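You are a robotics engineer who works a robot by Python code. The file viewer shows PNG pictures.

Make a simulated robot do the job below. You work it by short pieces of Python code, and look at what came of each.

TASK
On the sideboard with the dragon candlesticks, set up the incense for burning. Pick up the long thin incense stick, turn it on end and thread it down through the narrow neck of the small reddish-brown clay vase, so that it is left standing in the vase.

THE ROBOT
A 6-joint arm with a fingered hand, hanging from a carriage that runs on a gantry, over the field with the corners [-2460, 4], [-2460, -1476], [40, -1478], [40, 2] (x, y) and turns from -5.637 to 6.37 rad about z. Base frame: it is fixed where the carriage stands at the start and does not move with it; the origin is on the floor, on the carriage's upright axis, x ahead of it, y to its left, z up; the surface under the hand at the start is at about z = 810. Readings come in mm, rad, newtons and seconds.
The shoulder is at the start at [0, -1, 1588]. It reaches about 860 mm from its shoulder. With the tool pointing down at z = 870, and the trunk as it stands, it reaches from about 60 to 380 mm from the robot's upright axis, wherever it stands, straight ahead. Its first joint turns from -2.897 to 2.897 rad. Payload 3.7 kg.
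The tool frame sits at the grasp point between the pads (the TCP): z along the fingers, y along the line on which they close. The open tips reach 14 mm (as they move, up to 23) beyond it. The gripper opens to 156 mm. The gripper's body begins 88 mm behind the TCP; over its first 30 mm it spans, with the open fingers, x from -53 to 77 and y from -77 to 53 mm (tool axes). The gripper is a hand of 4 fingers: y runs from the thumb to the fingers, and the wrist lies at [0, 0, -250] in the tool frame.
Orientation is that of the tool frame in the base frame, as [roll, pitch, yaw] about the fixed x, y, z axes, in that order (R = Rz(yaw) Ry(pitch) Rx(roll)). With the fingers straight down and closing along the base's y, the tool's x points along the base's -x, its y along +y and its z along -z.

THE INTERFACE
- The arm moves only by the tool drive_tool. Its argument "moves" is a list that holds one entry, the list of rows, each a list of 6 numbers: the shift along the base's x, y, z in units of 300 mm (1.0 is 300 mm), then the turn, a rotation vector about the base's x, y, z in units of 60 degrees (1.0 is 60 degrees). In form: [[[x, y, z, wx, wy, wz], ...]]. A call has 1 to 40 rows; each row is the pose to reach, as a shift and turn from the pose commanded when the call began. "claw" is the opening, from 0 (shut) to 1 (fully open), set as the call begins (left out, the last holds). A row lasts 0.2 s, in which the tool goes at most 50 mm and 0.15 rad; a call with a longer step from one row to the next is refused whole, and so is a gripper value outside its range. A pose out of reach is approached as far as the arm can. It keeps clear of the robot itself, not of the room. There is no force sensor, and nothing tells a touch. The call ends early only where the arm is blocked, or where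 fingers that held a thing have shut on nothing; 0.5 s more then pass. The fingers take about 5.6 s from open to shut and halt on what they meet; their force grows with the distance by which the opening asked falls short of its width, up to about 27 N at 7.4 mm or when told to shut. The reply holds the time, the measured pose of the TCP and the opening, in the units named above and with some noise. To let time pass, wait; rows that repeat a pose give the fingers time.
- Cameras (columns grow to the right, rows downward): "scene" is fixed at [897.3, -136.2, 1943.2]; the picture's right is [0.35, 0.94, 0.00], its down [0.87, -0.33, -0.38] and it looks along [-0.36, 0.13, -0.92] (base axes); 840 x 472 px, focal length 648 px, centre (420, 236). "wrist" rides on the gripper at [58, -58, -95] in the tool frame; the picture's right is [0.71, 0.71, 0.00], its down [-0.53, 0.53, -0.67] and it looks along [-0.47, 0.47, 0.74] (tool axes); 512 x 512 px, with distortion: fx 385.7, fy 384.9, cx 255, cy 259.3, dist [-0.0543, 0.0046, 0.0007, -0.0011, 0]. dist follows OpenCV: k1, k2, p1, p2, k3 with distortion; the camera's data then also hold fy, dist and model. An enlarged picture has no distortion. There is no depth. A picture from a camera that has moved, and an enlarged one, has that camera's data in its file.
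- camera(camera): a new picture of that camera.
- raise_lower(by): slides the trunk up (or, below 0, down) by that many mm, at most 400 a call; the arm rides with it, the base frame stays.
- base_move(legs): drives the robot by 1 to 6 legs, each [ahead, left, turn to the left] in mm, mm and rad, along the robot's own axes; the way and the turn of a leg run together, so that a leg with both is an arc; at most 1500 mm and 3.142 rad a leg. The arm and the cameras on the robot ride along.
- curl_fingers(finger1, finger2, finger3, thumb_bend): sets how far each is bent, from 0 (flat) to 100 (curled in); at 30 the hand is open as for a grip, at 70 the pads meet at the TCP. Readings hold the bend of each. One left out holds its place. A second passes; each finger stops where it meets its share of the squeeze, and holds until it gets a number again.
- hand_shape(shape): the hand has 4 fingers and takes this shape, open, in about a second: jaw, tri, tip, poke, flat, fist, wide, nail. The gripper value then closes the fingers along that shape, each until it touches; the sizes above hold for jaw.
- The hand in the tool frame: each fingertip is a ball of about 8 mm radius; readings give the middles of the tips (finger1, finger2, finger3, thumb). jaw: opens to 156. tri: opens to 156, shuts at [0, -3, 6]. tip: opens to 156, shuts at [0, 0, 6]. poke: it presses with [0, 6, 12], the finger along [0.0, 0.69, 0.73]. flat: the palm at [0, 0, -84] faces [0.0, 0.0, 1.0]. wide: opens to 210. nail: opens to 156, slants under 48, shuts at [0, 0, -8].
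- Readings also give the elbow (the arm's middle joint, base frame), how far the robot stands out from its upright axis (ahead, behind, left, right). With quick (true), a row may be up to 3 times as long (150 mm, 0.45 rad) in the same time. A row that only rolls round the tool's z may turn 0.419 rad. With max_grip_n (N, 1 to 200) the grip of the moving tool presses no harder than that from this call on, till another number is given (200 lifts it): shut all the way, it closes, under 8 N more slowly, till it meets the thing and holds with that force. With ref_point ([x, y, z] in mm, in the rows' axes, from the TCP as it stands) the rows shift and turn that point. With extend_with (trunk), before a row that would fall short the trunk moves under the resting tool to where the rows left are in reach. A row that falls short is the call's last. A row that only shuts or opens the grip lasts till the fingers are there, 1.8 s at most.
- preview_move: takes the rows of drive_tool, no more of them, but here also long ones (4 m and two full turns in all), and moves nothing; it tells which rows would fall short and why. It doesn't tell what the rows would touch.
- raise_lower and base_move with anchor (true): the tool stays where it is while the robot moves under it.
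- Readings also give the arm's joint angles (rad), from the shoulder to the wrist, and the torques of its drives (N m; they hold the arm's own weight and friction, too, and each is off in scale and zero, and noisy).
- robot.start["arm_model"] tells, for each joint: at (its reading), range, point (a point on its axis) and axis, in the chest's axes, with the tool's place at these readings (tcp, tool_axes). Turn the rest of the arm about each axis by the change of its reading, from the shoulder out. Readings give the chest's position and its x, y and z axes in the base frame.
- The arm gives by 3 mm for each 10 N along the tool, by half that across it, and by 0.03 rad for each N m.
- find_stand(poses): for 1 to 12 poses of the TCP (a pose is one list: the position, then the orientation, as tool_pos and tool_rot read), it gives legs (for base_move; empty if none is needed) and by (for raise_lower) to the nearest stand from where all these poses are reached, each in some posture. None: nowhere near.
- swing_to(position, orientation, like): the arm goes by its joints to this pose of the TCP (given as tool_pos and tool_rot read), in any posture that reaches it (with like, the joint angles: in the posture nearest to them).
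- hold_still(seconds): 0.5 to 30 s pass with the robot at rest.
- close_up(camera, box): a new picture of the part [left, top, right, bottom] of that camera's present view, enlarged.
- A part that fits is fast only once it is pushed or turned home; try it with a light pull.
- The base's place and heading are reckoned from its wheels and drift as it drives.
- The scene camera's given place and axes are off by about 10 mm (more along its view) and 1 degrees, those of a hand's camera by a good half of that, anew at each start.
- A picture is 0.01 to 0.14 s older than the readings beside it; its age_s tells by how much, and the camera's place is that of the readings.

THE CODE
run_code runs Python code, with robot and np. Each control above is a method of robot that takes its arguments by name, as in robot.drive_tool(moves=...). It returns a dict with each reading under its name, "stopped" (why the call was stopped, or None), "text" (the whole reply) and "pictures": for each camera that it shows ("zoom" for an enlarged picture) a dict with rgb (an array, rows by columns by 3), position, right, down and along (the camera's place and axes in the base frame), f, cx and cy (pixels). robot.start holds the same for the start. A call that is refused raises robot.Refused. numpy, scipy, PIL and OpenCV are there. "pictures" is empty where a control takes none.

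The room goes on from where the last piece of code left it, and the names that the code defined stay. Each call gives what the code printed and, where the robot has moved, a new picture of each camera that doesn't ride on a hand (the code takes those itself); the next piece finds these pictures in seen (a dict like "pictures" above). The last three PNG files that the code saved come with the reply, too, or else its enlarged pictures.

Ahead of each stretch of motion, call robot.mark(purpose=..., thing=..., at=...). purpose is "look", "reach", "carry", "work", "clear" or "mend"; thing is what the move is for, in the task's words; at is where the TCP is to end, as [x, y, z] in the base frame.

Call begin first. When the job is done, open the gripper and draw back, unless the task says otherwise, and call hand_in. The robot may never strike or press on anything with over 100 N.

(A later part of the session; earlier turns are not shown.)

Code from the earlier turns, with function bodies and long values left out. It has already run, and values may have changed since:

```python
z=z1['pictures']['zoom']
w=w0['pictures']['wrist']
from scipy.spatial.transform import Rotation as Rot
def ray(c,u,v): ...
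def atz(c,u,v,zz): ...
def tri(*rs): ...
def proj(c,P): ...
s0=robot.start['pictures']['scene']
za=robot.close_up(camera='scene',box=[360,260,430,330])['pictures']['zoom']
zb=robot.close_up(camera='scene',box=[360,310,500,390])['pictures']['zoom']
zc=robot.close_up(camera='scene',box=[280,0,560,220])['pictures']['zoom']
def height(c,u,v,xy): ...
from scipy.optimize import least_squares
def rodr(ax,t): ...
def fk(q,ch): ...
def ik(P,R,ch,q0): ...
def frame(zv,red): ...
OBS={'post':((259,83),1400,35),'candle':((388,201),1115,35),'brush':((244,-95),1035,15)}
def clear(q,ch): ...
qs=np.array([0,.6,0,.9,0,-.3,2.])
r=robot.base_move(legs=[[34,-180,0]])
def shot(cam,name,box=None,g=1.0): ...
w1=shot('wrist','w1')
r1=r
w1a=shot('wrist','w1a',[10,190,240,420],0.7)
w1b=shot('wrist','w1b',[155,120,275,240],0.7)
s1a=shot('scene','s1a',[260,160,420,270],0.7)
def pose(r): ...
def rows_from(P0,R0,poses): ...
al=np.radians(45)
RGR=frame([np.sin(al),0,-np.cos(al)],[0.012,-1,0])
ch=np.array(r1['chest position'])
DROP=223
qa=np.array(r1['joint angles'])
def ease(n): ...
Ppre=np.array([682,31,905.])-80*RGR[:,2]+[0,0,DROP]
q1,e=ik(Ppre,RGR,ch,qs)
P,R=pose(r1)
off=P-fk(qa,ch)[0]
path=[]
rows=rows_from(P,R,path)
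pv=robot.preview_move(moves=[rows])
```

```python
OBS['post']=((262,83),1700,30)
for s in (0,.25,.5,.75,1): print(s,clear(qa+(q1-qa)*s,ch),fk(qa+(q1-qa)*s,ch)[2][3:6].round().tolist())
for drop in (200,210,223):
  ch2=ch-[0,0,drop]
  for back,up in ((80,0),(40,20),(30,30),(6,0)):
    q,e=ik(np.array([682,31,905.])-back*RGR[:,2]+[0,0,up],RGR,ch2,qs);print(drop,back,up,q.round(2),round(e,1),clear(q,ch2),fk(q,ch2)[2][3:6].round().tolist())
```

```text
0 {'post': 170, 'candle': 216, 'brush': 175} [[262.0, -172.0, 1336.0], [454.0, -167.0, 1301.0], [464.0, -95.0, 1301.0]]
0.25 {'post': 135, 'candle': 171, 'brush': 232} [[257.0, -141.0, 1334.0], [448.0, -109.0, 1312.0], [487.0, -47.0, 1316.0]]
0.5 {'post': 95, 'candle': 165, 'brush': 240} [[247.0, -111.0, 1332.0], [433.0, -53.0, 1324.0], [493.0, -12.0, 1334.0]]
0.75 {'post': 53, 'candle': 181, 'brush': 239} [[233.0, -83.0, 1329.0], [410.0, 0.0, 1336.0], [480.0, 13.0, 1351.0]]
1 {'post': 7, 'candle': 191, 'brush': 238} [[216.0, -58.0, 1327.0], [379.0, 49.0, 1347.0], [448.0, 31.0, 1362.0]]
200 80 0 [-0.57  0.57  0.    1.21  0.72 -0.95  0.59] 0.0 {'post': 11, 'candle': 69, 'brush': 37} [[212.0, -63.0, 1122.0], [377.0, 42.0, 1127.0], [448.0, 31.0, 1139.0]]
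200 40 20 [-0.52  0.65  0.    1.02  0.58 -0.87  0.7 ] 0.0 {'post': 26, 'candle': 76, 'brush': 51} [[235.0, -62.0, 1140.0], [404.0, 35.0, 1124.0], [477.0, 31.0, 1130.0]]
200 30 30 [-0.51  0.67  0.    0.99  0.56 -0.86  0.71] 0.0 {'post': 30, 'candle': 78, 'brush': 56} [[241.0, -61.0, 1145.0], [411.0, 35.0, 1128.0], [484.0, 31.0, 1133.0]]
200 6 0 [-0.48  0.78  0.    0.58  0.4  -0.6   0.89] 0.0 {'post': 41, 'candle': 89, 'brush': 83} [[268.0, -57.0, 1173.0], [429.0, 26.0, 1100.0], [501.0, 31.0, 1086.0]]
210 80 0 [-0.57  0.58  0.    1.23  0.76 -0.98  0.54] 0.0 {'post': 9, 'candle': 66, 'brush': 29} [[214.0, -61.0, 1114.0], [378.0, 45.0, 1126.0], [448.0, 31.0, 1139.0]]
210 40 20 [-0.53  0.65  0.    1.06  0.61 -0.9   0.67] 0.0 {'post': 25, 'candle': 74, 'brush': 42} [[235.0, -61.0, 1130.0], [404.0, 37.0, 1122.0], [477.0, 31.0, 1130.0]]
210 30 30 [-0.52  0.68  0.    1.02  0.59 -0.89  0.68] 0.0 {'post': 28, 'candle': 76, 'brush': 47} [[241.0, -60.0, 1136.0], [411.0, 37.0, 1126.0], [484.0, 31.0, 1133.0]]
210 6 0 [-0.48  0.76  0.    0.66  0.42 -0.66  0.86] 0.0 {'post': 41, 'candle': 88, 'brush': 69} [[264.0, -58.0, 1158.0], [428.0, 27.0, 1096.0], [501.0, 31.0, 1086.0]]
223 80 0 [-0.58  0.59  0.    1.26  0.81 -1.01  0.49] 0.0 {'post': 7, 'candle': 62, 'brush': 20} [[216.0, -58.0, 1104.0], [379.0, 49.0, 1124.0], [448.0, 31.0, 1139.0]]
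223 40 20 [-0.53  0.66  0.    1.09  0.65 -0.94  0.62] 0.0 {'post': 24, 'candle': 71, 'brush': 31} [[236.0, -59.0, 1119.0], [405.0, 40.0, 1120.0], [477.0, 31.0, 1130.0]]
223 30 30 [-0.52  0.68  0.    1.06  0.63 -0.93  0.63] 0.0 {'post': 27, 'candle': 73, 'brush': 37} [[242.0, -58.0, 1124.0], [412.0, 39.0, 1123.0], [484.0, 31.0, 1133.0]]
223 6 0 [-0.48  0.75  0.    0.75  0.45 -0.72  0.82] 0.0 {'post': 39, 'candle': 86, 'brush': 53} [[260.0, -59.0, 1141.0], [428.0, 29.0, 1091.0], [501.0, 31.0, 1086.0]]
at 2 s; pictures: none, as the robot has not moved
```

```python
OBS['post2']=((300,68),1700,22)
for a_ in (35,40):
 R_=frame([np.sin(np.radians(a_)),0,-np.cos(np.radians(a_))],[0.012,-1,0])
 for drop in (215,230,245):
  ch2=ch-[0,0,drop]
  for back,up in ((15,50),(6,0),(0,0)):
    q,e=ik(np.array([682,28,905.])-back*R_[:,2]+[0,0,up],R_,ch2,qs);print(a_,drop,back,up,q.round(2),round(e,1),clear(q,ch2),fk(q,ch2)[2][3:6].round().tolist())
c=shot('scene','post',[330,0,560,200],0.55)
```

```text
35 215 15 50 [-0.46  0.86  0.    0.83  0.55 -1.06  0.67] 0.0 {'post': 45, 'candle': 98, 'brush': 94, 'post2': 23} [[283.0, -53.0, 1178.0], [457.0, 35.0, 1165.0], [530.0, 28.0, 1172.0]]
35 215 6 0 [-0.44  0.92  0.    0.47  0.35 -0.79  0.88] 0.0 {'post': 54, 'candle': 104, 'brush': 114, 'post2': 33} [[297.0, -55.0, 1197.0], [463.0, 22.0, 1127.0], [535.0, 28.0, 1115.0]]
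35 215 0 0 [-0.43  1.03  0.    0.22  0.3  -0.65  0.94] 0.1 {'post': 57, 'candle': 108, 'brush': 146, 'post2': 36} [[313.0, -50.0, 1228.0], [469.0, 21.0, 1133.0], [538.0, 28.0, 1110.0]]
35 230 15 50 [-0.47  0.87  0.    0.87  0.61 -1.1   0.61] 0.0 {'post': 43, 'candle': 94, 'brush': 83, 'post2': 20} [[284.0, -50.0, 1166.0], [458.0, 39.0, 1163.0], [530.0, 28.0, 1172.0]]
35 230 6 0 [-0.44  0.89  0.    0.59  0.39 -0.88  0.83] 0.0 {'post': 53, 'candle': 101, 'brush': 90, 'post2': 31} [[291.0, -56.0, 1173.0], [462.0, 25.0, 1121.0], [535.0, 28.0, 1115.0]]
35 230 0 0 [-0.43  0.93  0.    0.5   0.36 -0.82  0.87] 0.0 {'post': 55, 'candle': 104, 'brush': 101, 'post2': 33} [[298.0, -55.0, 1183.0], [466.0, 23.0, 1120.0], [538.0, 28.0, 1110.0]]
35 245 15 50 [-0.48  0.88  0.    0.89  0.67 -1.13  0.55] 0.0 {'post': 41, 'candle': 90, 'brush': 74, 'post2': 18} [[285.0, -47.0, 1155.0], [459.0, 43.0, 1161.0], [530.0, 28.0, 1172.0]]
35 245 6 0 [-0.45  0.88  0.    0.68  0.44 -0.95  0.79] 0.0 {'post': 51, 'candle': 98, 'brush': 72, 'post2': 29} [[289.0, -56.0, 1154.0], [462.0, 27.0, 1116.0], [535.0, 28.0, 1115.0]]
35 245 0 0 [-0.44  0.9   0.    0.61  0.41 -0.9   0.82] 0.0 {'post': 53, 'candle': 101, 'brush': 79, 'post2': 31} [[293.0, -55.0, 1161.0], [465.0, 26.0, 1114.0], [538.0, 28.0, 1110.0]]
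40 215 15 50 [-0.48  0.78  0.    0.93  0.58 -1.    0.65] 0.0 {'post': 39, 'candle': 87, 'brush': 70, 'post2': 16} [[266.0, -55.0, 1157.0], [439.0, 36.0, 1150.0], [511.0, 28.0, 1158.0]]
40 215 6 0 [-0.46  0.82  0.    0.63  0.4  -0.76  0.85] 0.0 {'post': 48, 'candle': 95, 'brush': 81, 'post2': 26} [[277.0, -58.0, 1168.0], [445.0, 24.0, 1110.0], [517.0, 28.0, 1101.0]]
40 215 0 0 [-0.45  0.86  0.    0.54  0.38 -0.71  0.88] 0.0 {'post': 50, 'candle': 97, 'brush': 92, 'post2': 28} [[284.0, -57.0, 1177.0], [449.0, 23.0, 1109.0], [521.0, 28.0, 1097.0]]
40 230 15 50 [-0.49  0.79  0.    0.97  0.64 -1.04  0.6 ] 0.0 {'post': 37, 'candle': 83, 'brush': 59, 'post2': 14} [[267.0, -53.0, 1145.0], [440.0, 39.0, 1147.0], [511.0, 28.0, 1158.0]]
40 230 6 0 [-0.46  0.8   0.    0.72  0.44 -0.83  0.81] 0.0 {'post': 46, 'candle': 93, 'brush': 62, 'post2': 24} [[273.0, -58.0, 1148.0], [444.0, 26.0, 1104.0], [517.0, 28.0, 1101.0]]
40 230 0 0 [-0.46  0.83  0.    0.65  0.41 -0.79  0.83] 0.0 {'post': 48, 'candle': 95, 'brush': 70, 'post2': 26} [[279.0, -58.0, 1155.0], [448.0, 25.0, 1103.0], [521.0, 28.0, 1097.0]]
40 245 15 50 [-0.5   0.81  0.    1.    0.69 -1.07  0.54] 0.0 {'post': 35, 'candle': 79, 'brush': 50, 'post2': 12} [[269.0, -50.0, 1134.0], [441.0, 43.0, 1145.0], [511.0, 28.0, 1158.0]]
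40 245 6 0 [-0.47  0.8   0.    0.79  0.48 -0.89  0.76] 0.0 {'post': 45, 'candle': 91, 'brush': 46, 'post2': 22} [[272.0, -58.0, 1132.0], [444.0, 29.0, 1100.0], [517.0, 28.0, 1101.0]]
40 245 0 0 [-0.46  0.82  0.    0.73  0.45 -0.86  0.79] 0.0 {'post': 47, 'candle': 93, 'brush': 52, 'post2': 25} [[276.0, -58.0, 1137.0], [448.0, 27.0, 1098.0], [521.0, 28.0, 1097.0]]
at 2 s; pictures: post.png
```

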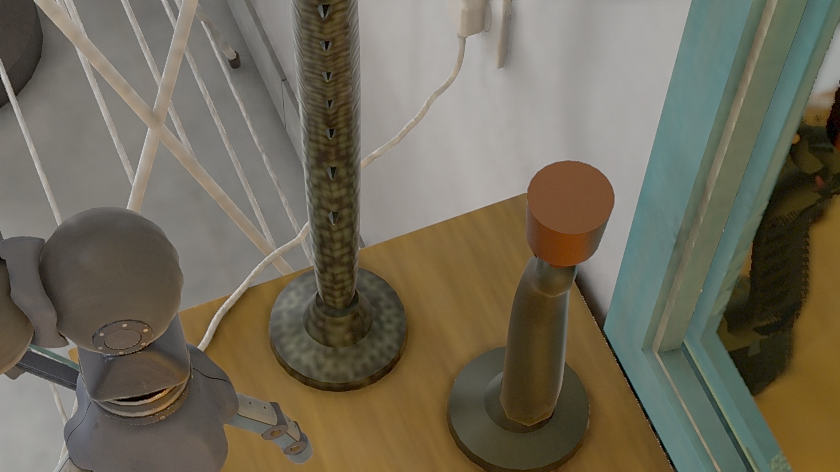

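```python
al=np.radians(38);RGR=frame([np.sin(al),0,-np.cos(al)],[0.012,-1,0]);DROP=218
Ppre=np.array([682,28,905.])-12*RGR[:,2]+[0,0,DROP+50]
q1,e=ik(Ppre,RGR,ch,qs)
path=[]
for s in ease(18):
    p_,r_,_=fk(qa+(q1-qa)*s,ch);path.append((p_+off*(1-s),r_))
rows=rows_from(P,R,path)
pv=robot.preview_move(moves=[rows]);print(pv['text'])
if 'every row' in pv['text']:
    robot.mark(purpose='reach',thing='incense stick',at=[678,28,910])
    r2=robot.drive_tool(moves=[rows],claw=0.27);print(r2['text'],Ppre,q1)
    w2=shot('wrist','w2',None,0.7)
```

```text
every row is in reach
fingertips at the last pose, as now bent (base frame): [[725.0, 89.0, 1215.0], [726.0, -33.0, 1216.0], [630.0, -34.0, 1141.0], [629.0, 88.0, 1140.0]]
Traceback (most recent call last):
  File "code12", line 12, in <module>
    r2=robot.drive_tool(moves=[rows],claw=0.27);print(r2['text'],Ppre,q1)
Refused: row 6 steps farther than a row can; nothing moved
at 2 s; pictures: scene
```

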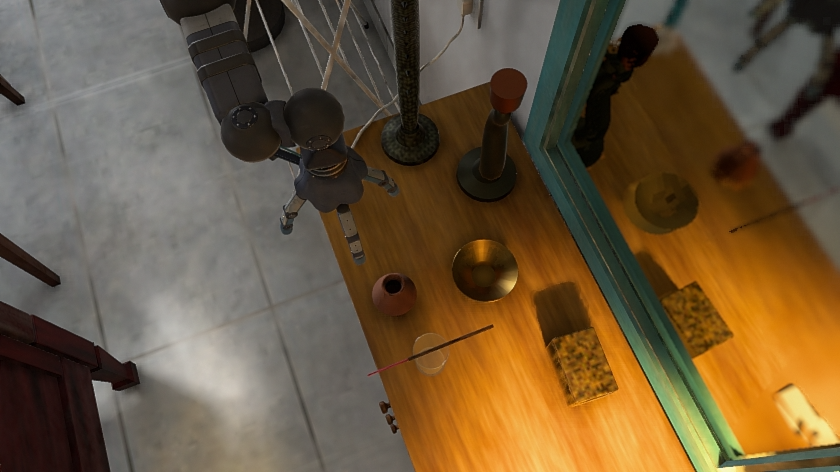

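```python
def trap(n,k=3):
    v=np.minimum(np.minimum(np.arange(1,n+1),np.arange(n,0,-1))/k,1);return np.cumsum(v)/v.sum()
def steps(P0,R0,path):
    L=[(P0,R0)]+list(path)
    return max(np.linalg.norm(L[i+1][0]-L[i][0]) for i in range(len(path))),max(Rot.from_matrix(L[i+1][1]@L[i][1].T).magnitude() for i in range(len(path)))
path=[]
for s in trap(21):
    p_,r_,_=fk(qa+(q1-qa)*s,ch);path.append((p_+off*(1-s),r_))
print(steps(P,R,path))
rows=rows_from(P,R,path)
robot.mark(purpose='reach',thing='incense stick',at=[678,28,910])
r2=robot.drive_tool(moves=[rows],claw=0.27);print(r2['text'],Ppre,q1)
w2=shot('wrist','w2',None,0.7)
```

```text
(np.float64(20.21461885522507), 0.12663453032813538)
time_s: 6.3
tool_pos: [673.5, 26.8, 1183.2]
tool_rot: [2.63, -0.444, 0.915]
width: 42.6
shape: jaw
bend: [59.0, 59.0, 59.0, 59.0]
fingertips: [[28.5, 0.2, 5.9], [0.6, 29.5, 6.0], [-28.9, -0.3, 6.1], [0.2, -29.3, 6.4]]
joint angles: [-0.48, 0.81, 0.0, 0.901, 0.579, -1.026, 0.649]
joint torques: [0.25, 19.39, -0.33, 5.67, -0.13, 0.67, -0.13]
elbow: [271.9, -57.1, 1383.0]
joints allow a turn about the tool's z of: [2.269, -3.665]
trunk travel left (down, up): [-655.0, 24.0]
robot x, y, heading: [32.1, -174.0, -0.006]
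stands out: [675.0, 94.0, 321.0, 94.0]
chest position: [33.0, -178.6, 1588.6]
chest axes: [[1.0, -0.0034, 0.0], [0.0034, 1.0, 0.0], [0.0, 0.0, 1.0]] [ 674.612   28.    1182.456] [-0.474  0.817  0.     0.883  0.567 -1.02   0.663]
at 6 s; pictures: scene, w2.png
```

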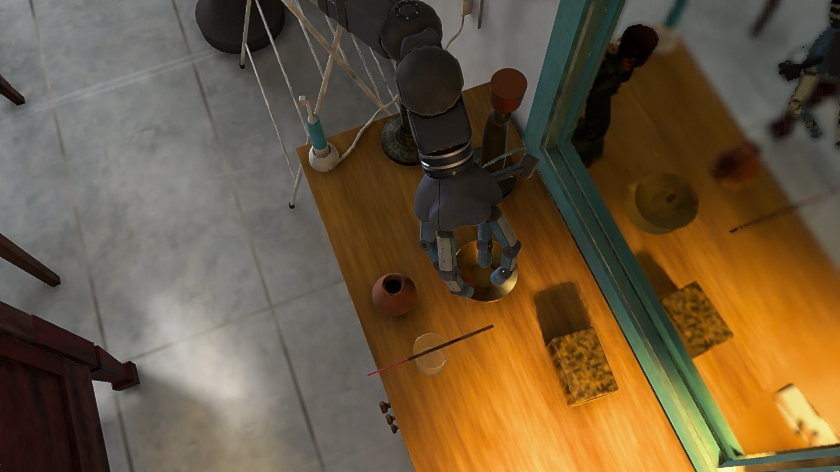

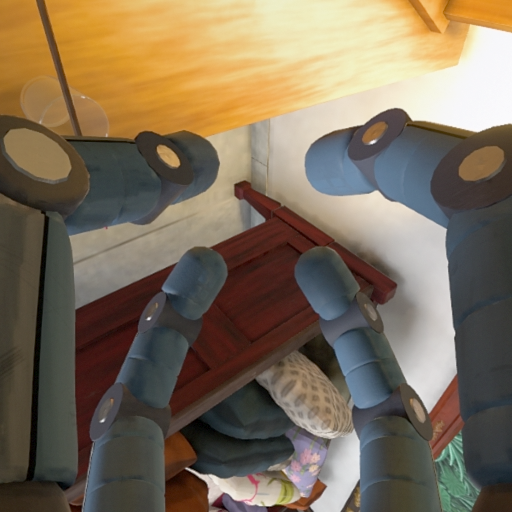

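```python
s2=seen['scene']
s2a=shot('scene','s2a',[410,220,550,310],0.6)
w2a=shot('wrist','w2a',[0,0,140,140],0.9)
r3=robot.raise_lower(by=-DROP);print(r3['text'])
w3=shot('wrist','w3',None,0.7)
```

```text
time_s: 9.6
tool_pos: [672.6, 26.5, 966.3]
tool_rot: [2.63, -0.444, 0.917]
width: 42.6
shape: jaw
bend: [59.0, 59.0, 59.0, 59.0]
fingertips: [[28.5, 0.2, 5.9], [0.6, 29.5, 6.0], [-28.9, -0.3, 6.1], [0.2, -29.3, 6.4]]
joint angles: [-0.48, 0.81, 0.0, 0.902, 0.581, -1.028, 0.646]
joint torques: [0.68, 18.91, -0.33, 6.0, -0.11, 0.74, -0.08]
elbow: [271.0, -52.3, 1162.8]
trunk travel left (down, up): [-437.0, 242.0]
robot x, y, heading: [32.1, -174.0, -0.006]
stands out: [675.0, 94.0, 321.0, 94.0]
chest position: [33.6, -179.3, 1370.6]
chest axes: [[1.0, -0.0034, 0.0], [0.0034, 1.0, 0.0], [0.0, 0.0, 1.0]]
at 10 s; pictures: scene, s2a.png, w2a.png, w3.png
```

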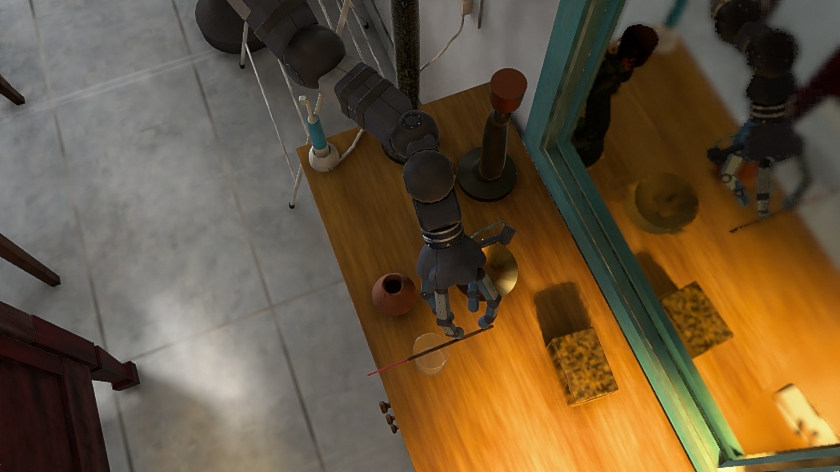

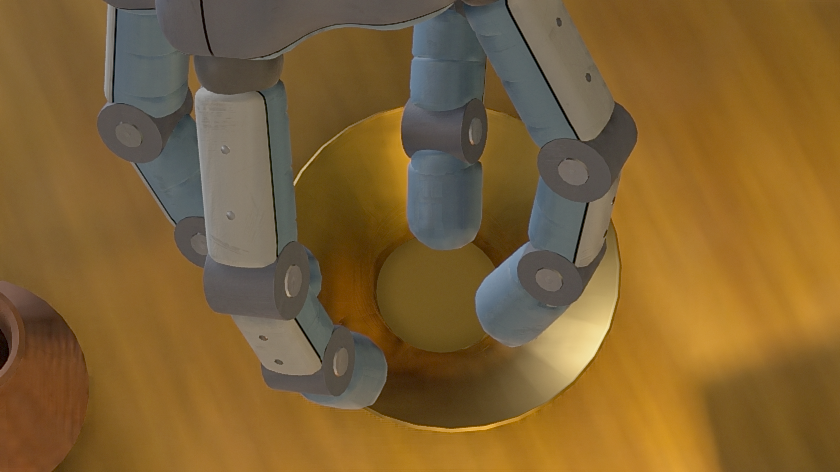

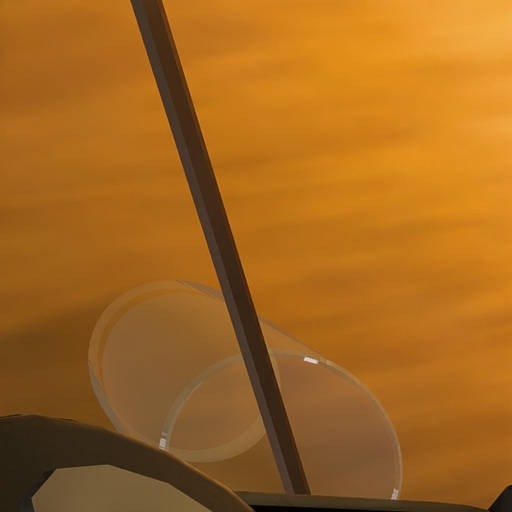

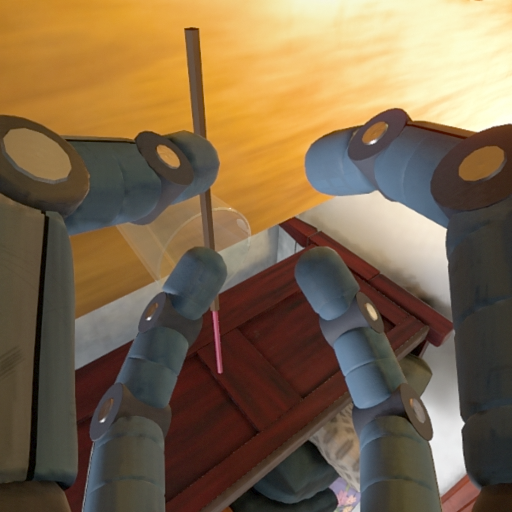

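```python
s3=seen['scene']
s3a=shot('scene','s3a',[400,275,530,355],0.6)
w3a=shot('wrist','w3a',[160,10,360,210],0.8)
w3b=shot('wrist','w3b',[160,200,360,400],0.7)
P,R=pose(r3)
for t in r3['fingertips']:
    X=P+R@np.array(t);print(X,proj(s3a,X),proj(w3,X),proj(w3a,X),proj(w3b,X))
P,R=pose(r2)
for t in r2['fingertips']:
    X=P+R@np.array(t);print(X,proj(s2a,X))
for c,rr in ((w,robot.start),(w1,r1),(w2,r2),(w3,r3)):
    P,R=pose(rr);print(R.T@(c['position']-P),R.T@c['right'],R.T@c['along'])
```

```text
[692.003  46.787 973.985] [534.41  275.612] [318.819 190.019] [400.364 461.996] [404.751 -25.167]
[693.273   6.358 974.875] [392.164 333.159] [309.798 282.543] [377.701 691.138] [381.473 210.198]
[660.318   5.991 948.95 ] [339.075 244.234] [198.18  282.123] [102.44  690.067] [ 98.736 209.098]
[660.122  47.07  948.393] [480.605 191.701] [185.197 186.939] [ 70.028 454.416] [ 65.444 -32.953]
[ 692.943   47.048 1190.885] [531.   296.55]
[ 694.133    6.617 1191.775] [372.869 358.439]
[ 661.177    6.315 1165.85 ] [311.959 269.797]
[ 661.064   47.395 1165.293] [468.09  213.812]
[ 61.031 -58.121 -96.105] [0.706 0.708 0.002] [-0.475  0.471  0.744]
[ 58.846 -57.796 -96.075] [0.708 0.706 0.   ] [-0.472  0.473  0.744]
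[ 57.015 -57.75  -96.188] [0.706 0.708 0.   ] [-0.473  0.471  0.744]
[ 59.157 -58.017 -95.804] [ 0.706  0.708 -0.   ] [-0.473  0.472  0.744]
at 10 s; pictures: s3a.png, w3a.png, w3b.png
```

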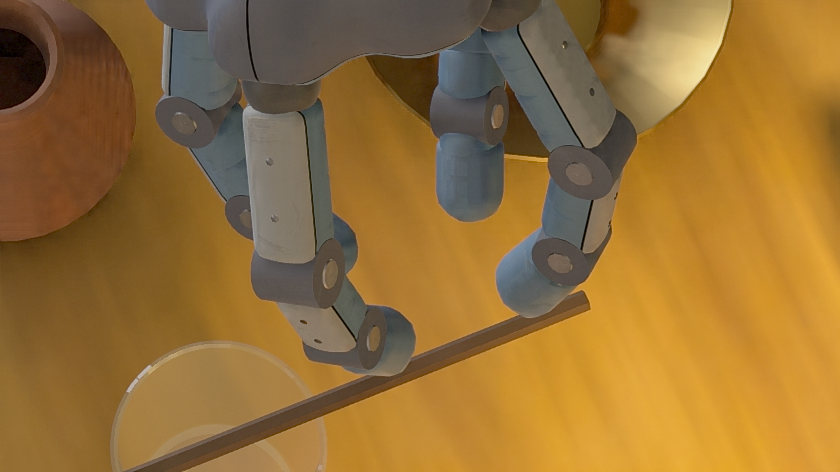

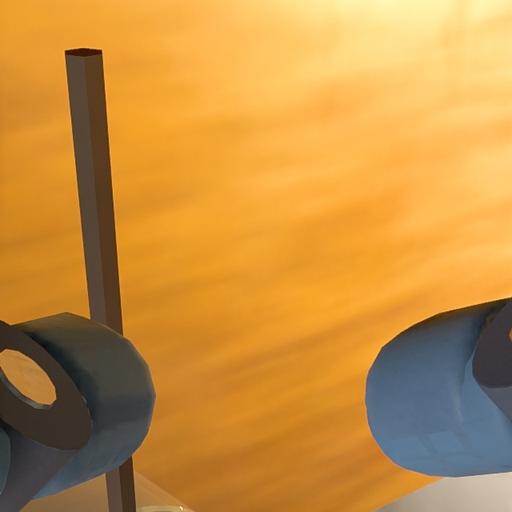

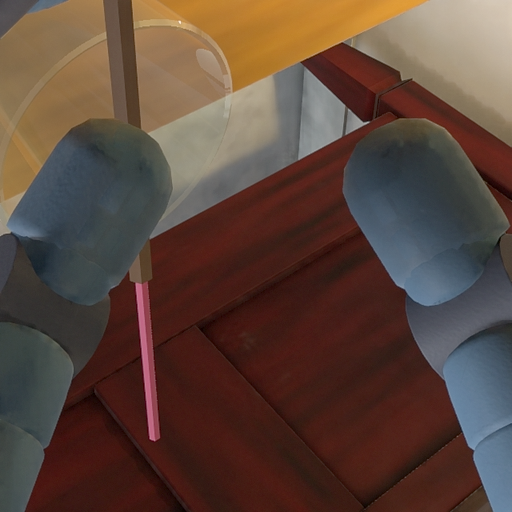

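```python
CT=np.array([58.5,-58,-95.7]);CR=np.c_[[.7071,.7071,0],[-.526,.526,-.668],[-.4725,.4725,.744]]
def campose(c): return np.array(c['position'],float),np.c_[c['right'],c['down'],c['along']]
def fixcam(c,x,rr=None):
    c2=dict(c)
    if rr is None:
        p,M=campose(c);p=p+x[0:3];M=Rot.from_rotvec(x[3:6]).as_matrix()@M
    else:
        P,R=pose(rr);p,M=campose(c);p=(p+P+R@CT)/2+R@x[6:9];M=Rot.from_rotvec(R@x[9:12]).as_matrix()@M
    c2.update(position=p,right=M[:,0],down=M[:,1],along=M[:,2]);return c2
r0=robot.start
OB={'tip':[(zb,None,793,93),(w,r0,49,288),(w1a,r1,473,361),(w3a,r3,84,52)],
 'joint':[(zb,None,294,291),(w1a,r1,202,214),(w3b,r3,141,281)],
 'red':[(zb,None,53,387),(w1a,r1,34,122),(w3b,r3,154,439)],
 'mouth':[(za,None,407,163),(w1b,r1,235,390)],
 'gbase':[(zb,None,422,303),(w1a,r1,322,127),(w2a,r2,185,371)],
 'bowl':[(z,None,601,70),(w,r0,172,188),(w1,r1,314,265)]}
FO=[(s1a,None,r1,1,652,135),(s1a,None,r1,2,504,428),(s1a,None,r1,3,190,297),
 (s2a,None,r2,3,444,214),(s2a,None,r2,0,513,309),(s2a,None,r2,1,350,372),
 (s3a,None,r3,3,470,189),(s3a,None,r3,0,529,284),(s3a,None,r3,1,383,343),(s3a,None,r3,2,326,247),
 (zc,None,r0,1,571,291),(zc,None,r0,2,511,428),(zc,None,r0,3,354,367),
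 (w1a,r1,r1,2,248,331),(w1,r1,r1,1,401,341),
 (w3a,r3,r3,0,440,400),(w3a,r3,r3,3,83,392),(w3b,r3,r3,1,403,178),(w3b,r3,r3,2,113,178)]
DIRS=np.array([[1,0,0],[0,1,0],[-1,0,0],[0,-1,0.]])
def solve(verbose=True):
    names=list(OB)
    def res(x):
        out=[x[0:3]/10,x[3:6]/0.017,x[6:9]/6,x[9:12]/0.01,x[12:16]/1.5]
        def e(c,X,u,v,s):
            dist=np.linalg.norm(X-c['position']);return (proj(c,X)-[u,v])/c['f']*dist/s
        for i,n in enumerate(names):
            for c,rr,u,v in OB[n]: out.append(e(fixcam(c,x,rr),x[16+3*i:19+3*i],u,v,1.0))
        for c,rc,rr,k,u,v in FO:
            P,R=pose(rr);j=12 if rr['width']>100 else 14
            t=DIRS[k]*(np.mean([np.linalg.norm(a[:2]) for a in rr['fingertips']])+x[j])+[0,0,6+x[j+1]]
            if rc is None: out.append(e(fixcam(c,x),P+R@t,u,v,1.2))
            else:
                c2=dict(c);M=Rot.from_rotvec(x[9:12]).as_matrix()@CR;c2.update(position=CT+x[6:9],right=M[:,0],down=M[:,1],along=M[:,2]);out.append(e(c2,t,u,v,0.7))
        c=fixcam(w2a,x,r2);A=x[16:19];B=x[19:22]
        for u,v in ((147,0),(297,490)):
            o,d=ray(c,u,v);n=np.cross(d,B-A);out.append([(o-A)@n/np.linalg.norm(n)])
        return np.concatenate(out)
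    x0=np.r_[np.zeros(16),np.concatenate([tri(*[ray(c,u,v) for c,rr,u,v in OB[n]])[0] for n in names])]
    s=least_squares(res,x0,x_scale=np.r_[[1]*3,[.002]*3,[1]*3,[.002]*3,np.ones(len(x0)-12)]);sd=np.sqrt(np.diag(np.linalg.inv(s.jac.T@s.jac)))
    pts={n:s.x[16+3*i:19+3*i] for i,n in enumerate(names)}
    if verbose:
        print(s.x[:16],'rms',np.sqrt(np.mean(s.fun**2)),'max',np.abs(s.fun).max())
        for i,n in enumerate(names):print(n,pts[n],sd[16+3*i:19+3*i])
    return s.x,pts
X,pts=solve()
```

```text
[-2.484 10.616  0.182 -0.012  0.001 -0.018 -7.241  4.226  1.651  0.002
 -0.001  0.001  0.324 -1.141  0.571  0.33 ] rms 0.5475709811420411 max 1.3528532160453277
tip [689.269  72.577 905.886] [0.855 0.557 1.409]
joint [688.626 -75.684 905.967] [0.748 0.696 1.34 ]
red [ 688.478 -145.081  905.456] [0.793 0.726 1.327]
mouth [559.286 -53.912 898.414] [0.869 0.838 2.043]
gbase [688.595 -37.199 817.33 ] [0.833 0.585 2.245]
bowl [579.999 111.192 817.525] [0.92  0.899 2.036]
at 10 s; pictures: none, as the robot has not moved
```

```python
RGR=frame([np.sin(al),0,-np.cos(al)],[-0.0036,-1,0])
G=np.array([689.1,35,905.9]);PG=G-5.5*RGR[:,2]
P,R=pose(r3)
cs=np.array([robot.camera(camera='wrist')['pictures']['wrist']['position'] for _ in range(6)])-R@CT
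print(cs.mean(0),cs.std(0),P)
def slerp(R0,R1,s): return Rot.from_rotvec(s*Rot.from_matrix(R1@R0.T).as_rotvec()).as_matrix()@R0
C=PG-25*RGR[:,2]
path=[((1-s)**2*P+2*s*(1-s)*C+s*s*PG,slerp(R,RGR,s)) for s in ease(8)]
rows=rows_from(P,R,path)
pv=robot.preview_move(moves=[rows]);print(pv['text'],PG,ik(PG,RGR,np.array(r3['chest position']),qs))
if 'every row' in pv['text']:
    robot.mark(purpose='reach',thing='incense stick',at=PG.round().tolist())
    r4=robot.drive_tool(moves=[rows]);print(r4['text'])
    w4=shot('wrist','w4',None,0.7)
    s4a=shot('scene','s4a',[400,290,530,370],0.6)
```

```text
[672.887  26.983 966.657] [0. 0. 0.] [672.6  26.5 966.3]
every row is in reach
fingertips at the last pose, as now bent (base frame): [[706.0, 55.0, 917.0], [706.0, 14.0, 917.0], [674.0, 15.0, 892.0], [674.0, 56.0, 892.0]] [685.714  35.    910.234] (array([-0.455,  0.938,  0.   ,  0.415,  0.364, -0.707,  0.913]), np.float64(1.3892461182813877e-13))
time_s: 11.5
tool_pos: [687.7, 35.4, 910.0]
tool_rot: [2.64, -0.45, 0.903]
width: 42.6
shape: jaw
bend: [59.0, 59.0, 59.0, 59.0]
fingertips: [[28.5, 0.2, 5.9], [0.6, 29.5, 6.0], [-28.9, -0.3, 6.1], [0.2, -29.3, 6.4]]
joint angles: [-0.454, 0.967, 0.0, 0.349, 0.347, -0.675, 0.929]
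joint torques: [0.49, 19.85, -0.6, 6.17, 0.14, 0.58, -0.08]
elbow: [305.5, -49.7, 1207.1]
joints allow a turn about the tool's z of: [2.094, -3.84]
trunk travel left (down, up): [-437.0, 242.0]
robot x, y, heading: [32.1, -174.0, -0.006]
stands out: [688.0, 94.0, 329.0, 94.0]
chest position: [33.7, -179.3, 1370.5]
chest axes: [[1.0, -0.0034, 0.0001], [0.0034, 1.0, 0.0], [-0.0001, 0.0, 1.0]]
at 11 s; pictures: scene, w4.png, s4a.png
```

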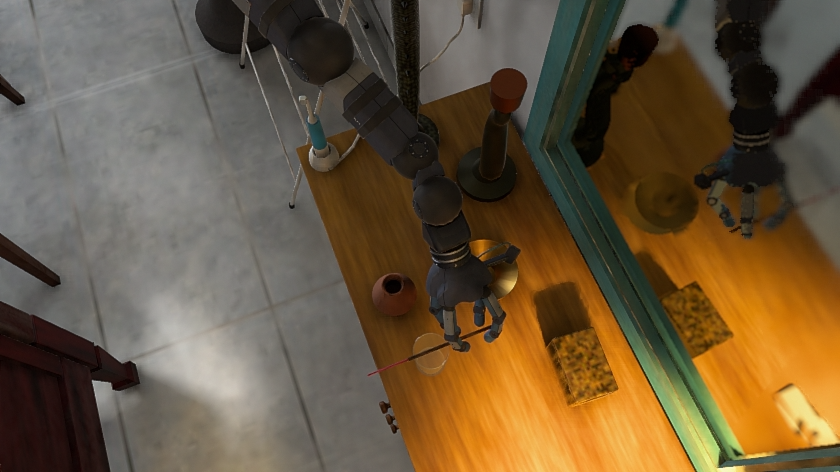

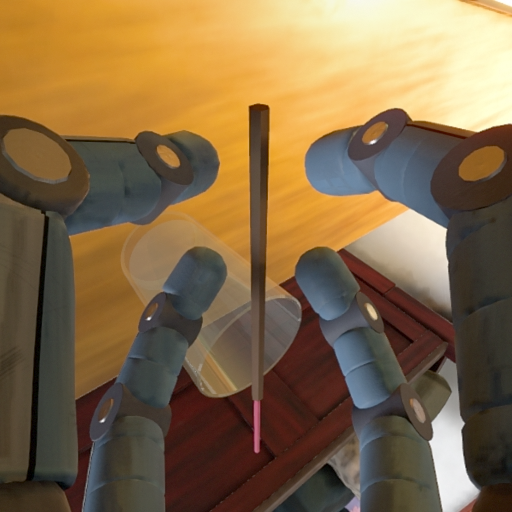

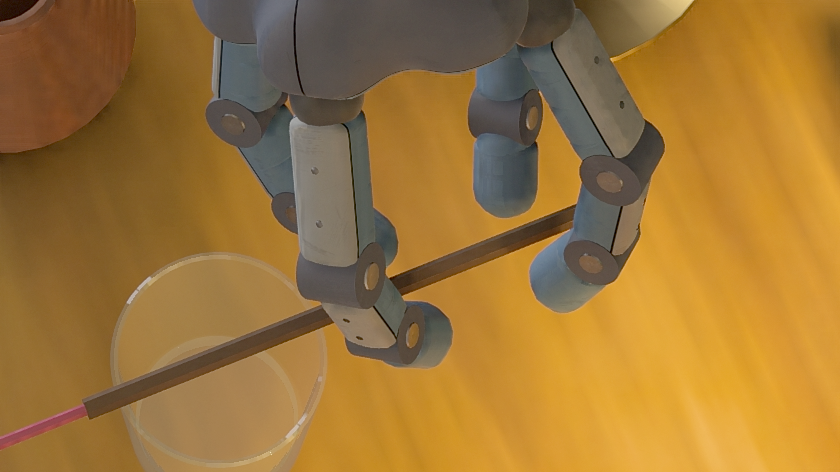

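```python
robot.mark(purpose='reach',thing='incense stick',at=PG.round().tolist())
r5=robot.drive_tool(moves=[[[0,0,0,0,0,0]]],claw=0,max_grip_n=5);print(r5['text'])
w5=shot('wrist','w5',None,0.7)
s5a=shot('scene','s5a',[400,290,530,370],0.6)
```

```text
time_s: 13.4
tool_pos: [687.4, 34.9, 909.6]
tool_rot: [2.641, -0.449, 0.892]
width: 6.6
shape: jaw
bend: [70.0, 69.0, 70.0, 68.0]
fingertips: [[9.1, -0.2, 5.4], [0.0, 10.2, 5.8], [-8.8, 0.0, 5.5], [-0.2, -11.6, 5.9]]
joint angles: [-0.456, 0.977, 0.0, 0.323, 0.351, -0.661, 0.939]
joint torques: [0.7, 20.35, -0.41, 5.95, 0.27, 0.64, -0.1]
elbow: [302.4, -45.8, 1210.6]
joints allow a turn about the tool's z of: [2.094, -3.84]
trunk travel left (down, up): [-437.0, 242.0]
robot x, y, heading: [32.1, -174.0, -0.006]
stands out: [677.0, 94.0, 329.0, 94.0]
chest position: [33.6, -179.3, 1370.5]
chest axes: [[1.0, -0.0034, 0.0], [0.0034, 1.0, 0.0], [0.0, 0.0, 1.0]]
at 14 s; pictures: scene, w5.png, s5a.png
```

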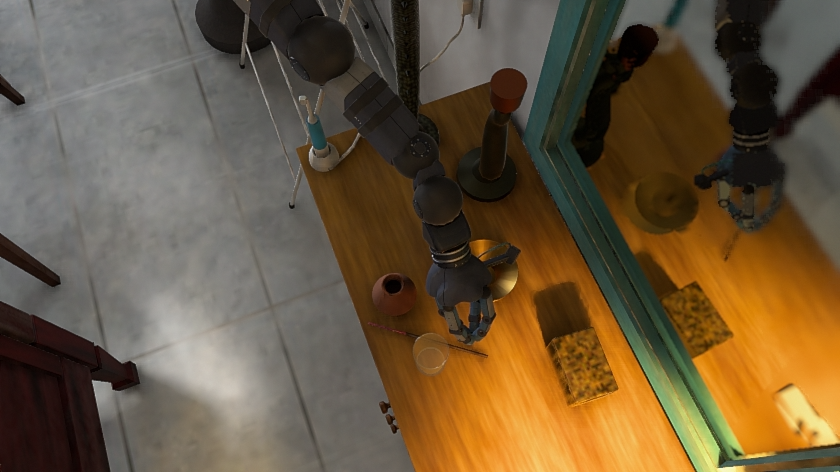

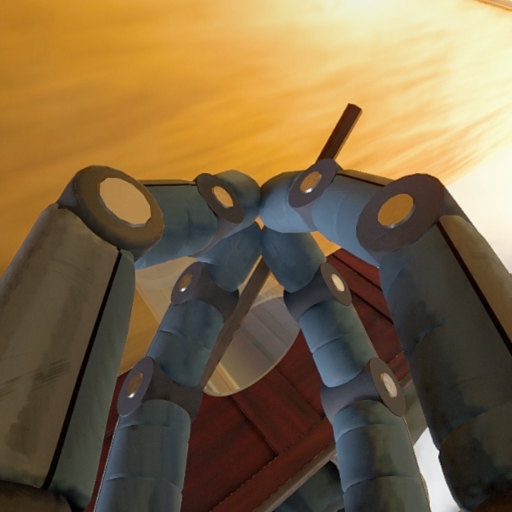

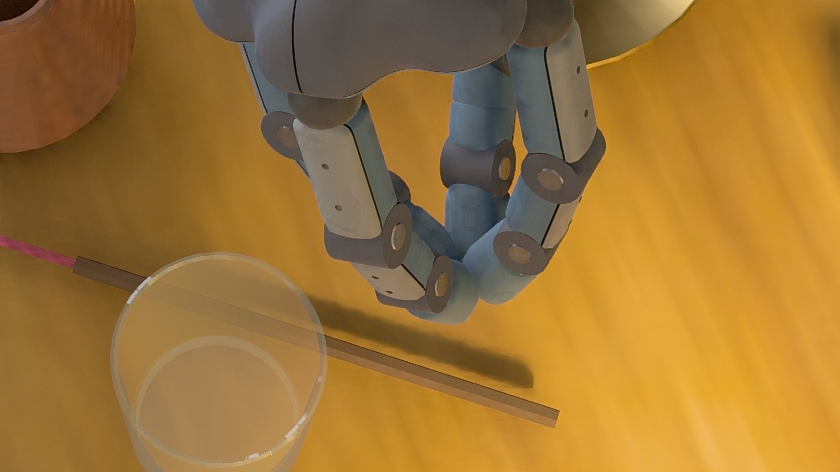

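```python
import time
time.sleep(1.0)
s6=shot('scene','s6')
s6a=shot('scene','s6a',[350,290,530,400],0.7)
w6=shot('wrist','w6',None,0.7)
```

```text
at 14 s; pictures: s6.png, s6a.png, w6.png
```

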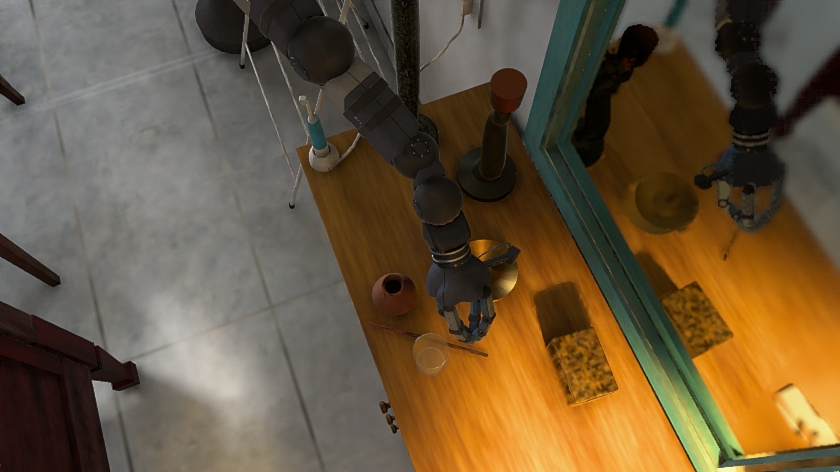

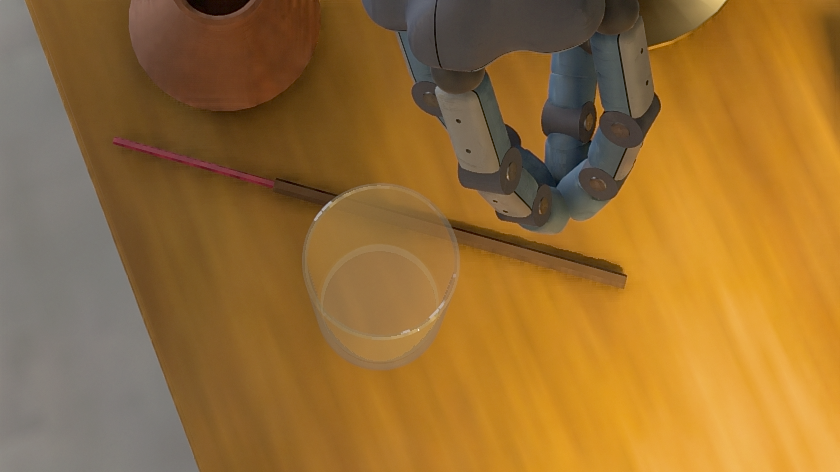

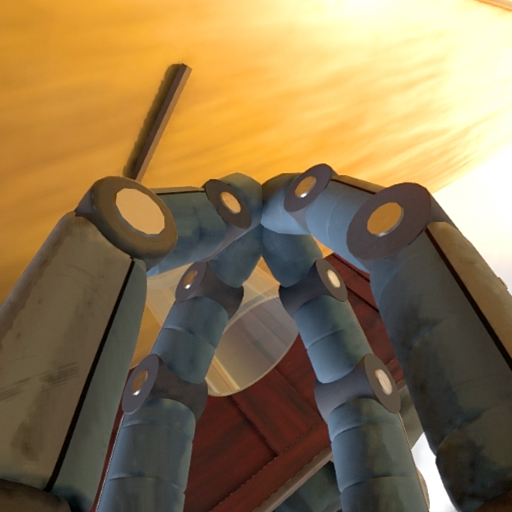

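```python
s7a=shot('scene','s7a',[355,295,505,385],0.7)
w7=shot('wrist','w7',None,0.7)
w7a=shot('wrist','w7a',[80,40,240,200],0.9)
c=fixcam(s6a,X)
for q in ((114,141),(275,185),(626,282)): print(atz(c,*q,816))
print(tri(ray(c,626,282),ray(fixcam(w6,X,r5),181,67)))
```

```text
[ 583.963 -113.802  816.   ]
[626.227 -58.475 816.   ]
[716.822  59.416 816.   ]
(array([716.11 ,  59.306, 813.615]), [0.6026798314662489, 0.6026798314662467])
at 14 s; pictures: s7a.png, w7.png, w7a.png
```

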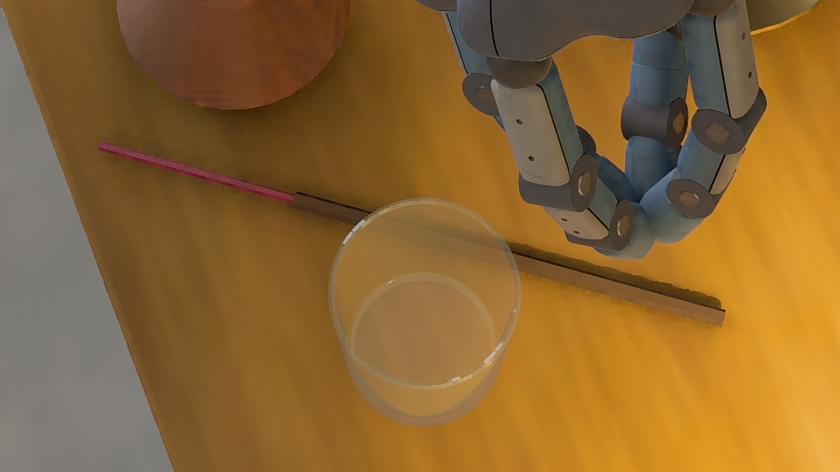

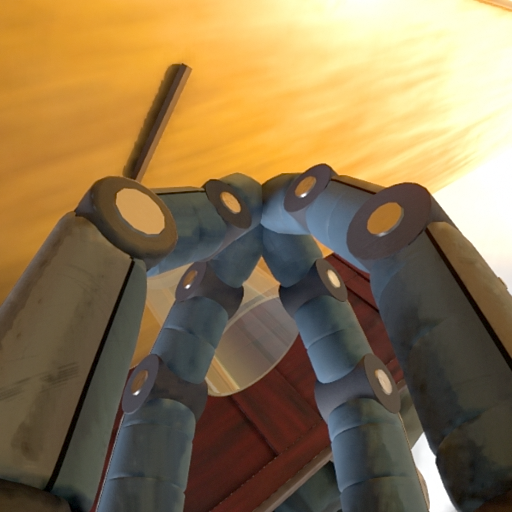

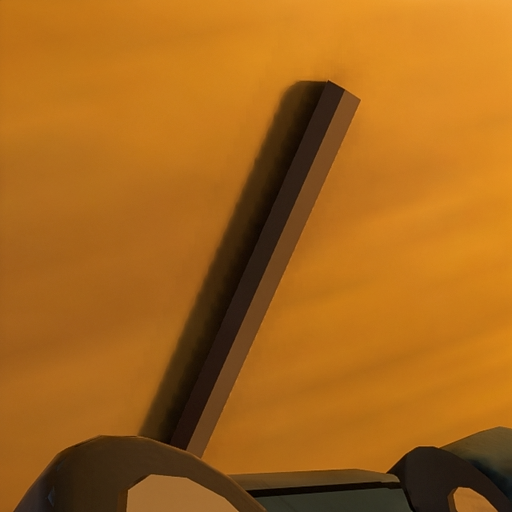

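```python
czc=fixcam(zc,X)
pb=atz(czc,398,298,820);cb=atz(czc,568,373,820);bb=atz(czc,213,338,828)
print(pb,cb,bb,height(czc,168,208,bb[:2]),height(czc,388,0,pb[:2]))
cs0=fixcam(s0,X)
print('rack feet',atz(cs0,292,206,0),atz(cs0,243,67,0),'edge',atz(cs0,297,149,811),atz(cs0,415,471,811))
print('box',tri(ray(cs0,553,338),ray(fixcam(w1,X,r1),245,380)),tri(ray(cs0,553,338),ray(fixcam(w1,X,r1),246,377)))
OBS={'post':(pb[:2]+[8,0],1700,25),'candle':(cb[:2],1115,35),'brush':(bb[:2],1038,10)}
def nframe(phi,delta,theta=0):
    a=np.arctan2(0.793,0.609)+np.radians(delta);xv=np.array([np.cos(a),np.sin(a),0]);zv=np.array([0,0,-1.]);R=np.c_[xv,np.cross(zv,xv),zv]
    return R@Rot.from_euler('x',-np.radians(phi)).as_matrix()@Rot.from_euler('y',np.radians(theta)).as_matrix()
print(nframe(16,10))
U=np.array([0.609,0.793,0]);RED=np.array([583.3,-113.9,813.6])
qs2=np.array([-.2,1.3,0,.4,0,-1.1,.9])
for phi,dl,th in ((13,10,0),(16,10,0),(19,10,0),(19,0,0),(12,0,7),(10,10,5)):
  for cy,cz in ((-45,1100),(-60,1130),(-80,1150),(-100,1170)):
    c_=np.array([39,cy,cz],float);q,e=ik(RED+172*U,nframe(phi,dl,th),c_,qs2);print(phi,dl,th,c_,q.round(2),round(e,1),clear(q,c_),fk(q,c_)[2][3].round())
```

```text
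[262.613  90.766 820.   ] [393.438 205.06  820.   ] [242.658 -82.564 828.   ] [ 242.419  -86.565 1035.796] [ 263.7     93.892 1207.231]
rack feet [-107.78  -205.303    0.   ] [-707.101 -203.48     0.   ] edge [ 194.269 -124.974  811.   ] [ 845.374 -128.422  811.   ]
box (array([740.861, 159.783, 878.284]), [1.9013478706849993, 1.9013478706848947]) (array([740.232, 160.958, 873.684]), [1.9747979151276125, 1.9747979151274504])
[[ 0.462  0.852  0.244]
 [ 0.887 -0.444 -0.127]
 [ 0.     0.276 -0.961]]
13 10 0 [  39.  -45. 1100.] [-0.21  1.48  0.    0.03  0.51 -1.29  0.18] 8.2 {'post': 4, 'candle': 80, 'brush': 40} [ 373.   27. 1105.]
13 10 0 [  39.  -60. 1130.] [-0.23  1.42  0.    0.07  0.47 -1.26  0.25] 10.6 {'post': 14, 'candle': 87, 'brush': 46} [ 371.   18. 1114.]
13 10 0 [  39.  -80. 1150.] [-0.26  1.38  0.    0.09  0.44 -1.24  0.3 ] 14.8 {'post': 25, 'candle': 94, 'brush': 49} [ 367.    7. 1119.]
13 10 0 [  39. -100. 1170.] [-0.29  1.33  0.    0.12  0.42 -1.21  0.35] 20.1 {'post': 38, 'candle': 102, 'brush': 53} [ 363.   -5. 1124.]
16 10 0 [  39.  -45. 1100.] [-0.24  1.48  0.    0.03  0.59 -1.24  0.13] 2.3 {'post': -1, 'candle': 70, 'brush': 43} [ 371.   34. 1104.]
16 10 0 [  39.  -60. 1130.] [-0.25  1.42  0.    0.05  0.53 -1.21  0.21] 4.8 {'post': 8, 'candle': 77, 'brush': 48} [ 369.   25. 1114.]
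16 10 0 [  39.  -80. 1150.] [-0.28  1.38  0.    0.08  0.51 -1.18  0.26] 9.3 {'post': 19, 'candle': 85, 'brush': 51} [ 365.   14. 1119.]
16 10 0 [  39. -100. 1170.] [-0.31  1.33  0.    0.1   0.48 -1.16  0.31] 14.9 {'post': 31, 'candle': 92, 'brush': 54} [ 361.    3. 1124.]
19 10 0 [  39.  -45. 1100.] [-0.27  1.4   0.    0.2   0.82 -1.26 -0.07] 0.0 {'post': -10, 'candle': 55, 'brush': 40} [ 367.   46. 1078.]
19 10 0 [  39.  -60. 1130.] [-0.28  1.38  0.    0.14  0.67 -1.2   0.1 ] 0.0 {'post': 0, 'candle': 65, 'brush': 45} [ 365.   35. 1099.]
19 10 0 [  39.  -80. 1150.] [-0.3   1.37  0.    0.07  0.56 -1.13  0.23] 4.0 {'post': 13, 'candle': 76, 'brush': 52} [ 363.   21. 1118.]
19 10 0 [  39. -100. 1170.] [-0.33  1.33  0.    0.09  0.54 -1.11  0.29] 9.9 {'post': 25, 'candle': 83, 'brush': 55} [ 359.   10. 1123.]
19 0 0 [  39.  -45. 1100.] [-0.28  1.47  0.    0.03  0.75 -1.19  0.19] 7.9 {'post': -12, 'candle': 52, 'brush': 48} [ 367.   49. 1101.]
19 0 0 [  39.  -60. 1130.] [-0.3   1.42  0.    0.03  0.68 -1.15  0.29] 10.3 {'post': -3, 'candle': 60, 'brush': 54} [ 365.   39. 1114.]
19 0 0 [  39.  -80. 1150.] [-0.32  1.39  0.    0.04  0.63 -1.12  0.36] 15.1 {'post': 8, 'candle': 68, 'brush': 56} [ 361.   28. 1122.]
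19 0 0 [  39. -100. 1170.] [-0.35  1.34  0.    0.06  0.61 -1.1   0.41] 20.9 {'post': 20, 'candle': 75, 'brush': 59} [ 357.   16. 1127.]
12 0 7 [  39.  -45. 1100.] [-0.2   1.35  0.    0.35  0.63 -1.44  0.2 ] 0.0 {'post': 8, 'candle': 84, 'brush': 22} [ 371.   22. 1060.]
12 0 7 [  39.  -60. 1130.] [-0.21  1.29  0.    0.36  0.48 -1.4   0.37] 0.0 {'post': 19, 'candle': 96, 'brush': 24} [ 368.    9. 1071.]
12 0 7 [  39.  -80. 1150.] [-0.22  1.34  0.    0.17  0.27 -1.27  0.59] 0.3 {'post': 36, 'candle': 112, 'brush': 38} [ 369.   -7. 1107.]
12 0 7 [  39. -100. 1170.] [-0.25  1.3   0.    0.19  0.26 -1.24  0.63] 5.9 {'post': 48, 'candle': 119, 'brush': 44} [ 365.  -18. 1114.]
10 10 5 [  39.  -45. 1100.] [-0.15  1.38  0.    0.29  0.31 -1.47  0.31] 0.0 {'post': 19, 'candle': 104, 'brush': 17} [ 375.    6. 1069.]
10 10 5 [  39.  -60. 1130.] [-0.16  1.37  0.    0.2   0.16 -1.37  0.47] 1.7 {'post': 33, 'candle': 116, 'brush': 29} [ 374.   -7. 1095.]
10 10 5 [  39.  -80. 1150.] [-0.19  1.33  0.    0.21  0.15 -1.33  0.51] 6.2 {'post': 44, 'candle': 124, 'brush': 33} [ 371.  -17. 1103.]
10 10 5 [  39. -100. 1170.] [-0.22  1.29  0.    0.21  0.15 -1.29  0.54] 11.6 {'post': 56, 'candle': 131, 'brush': 41} [ 367.  -27. 1111.]
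at 14 s; pictures: none, as the robot has not moved
```

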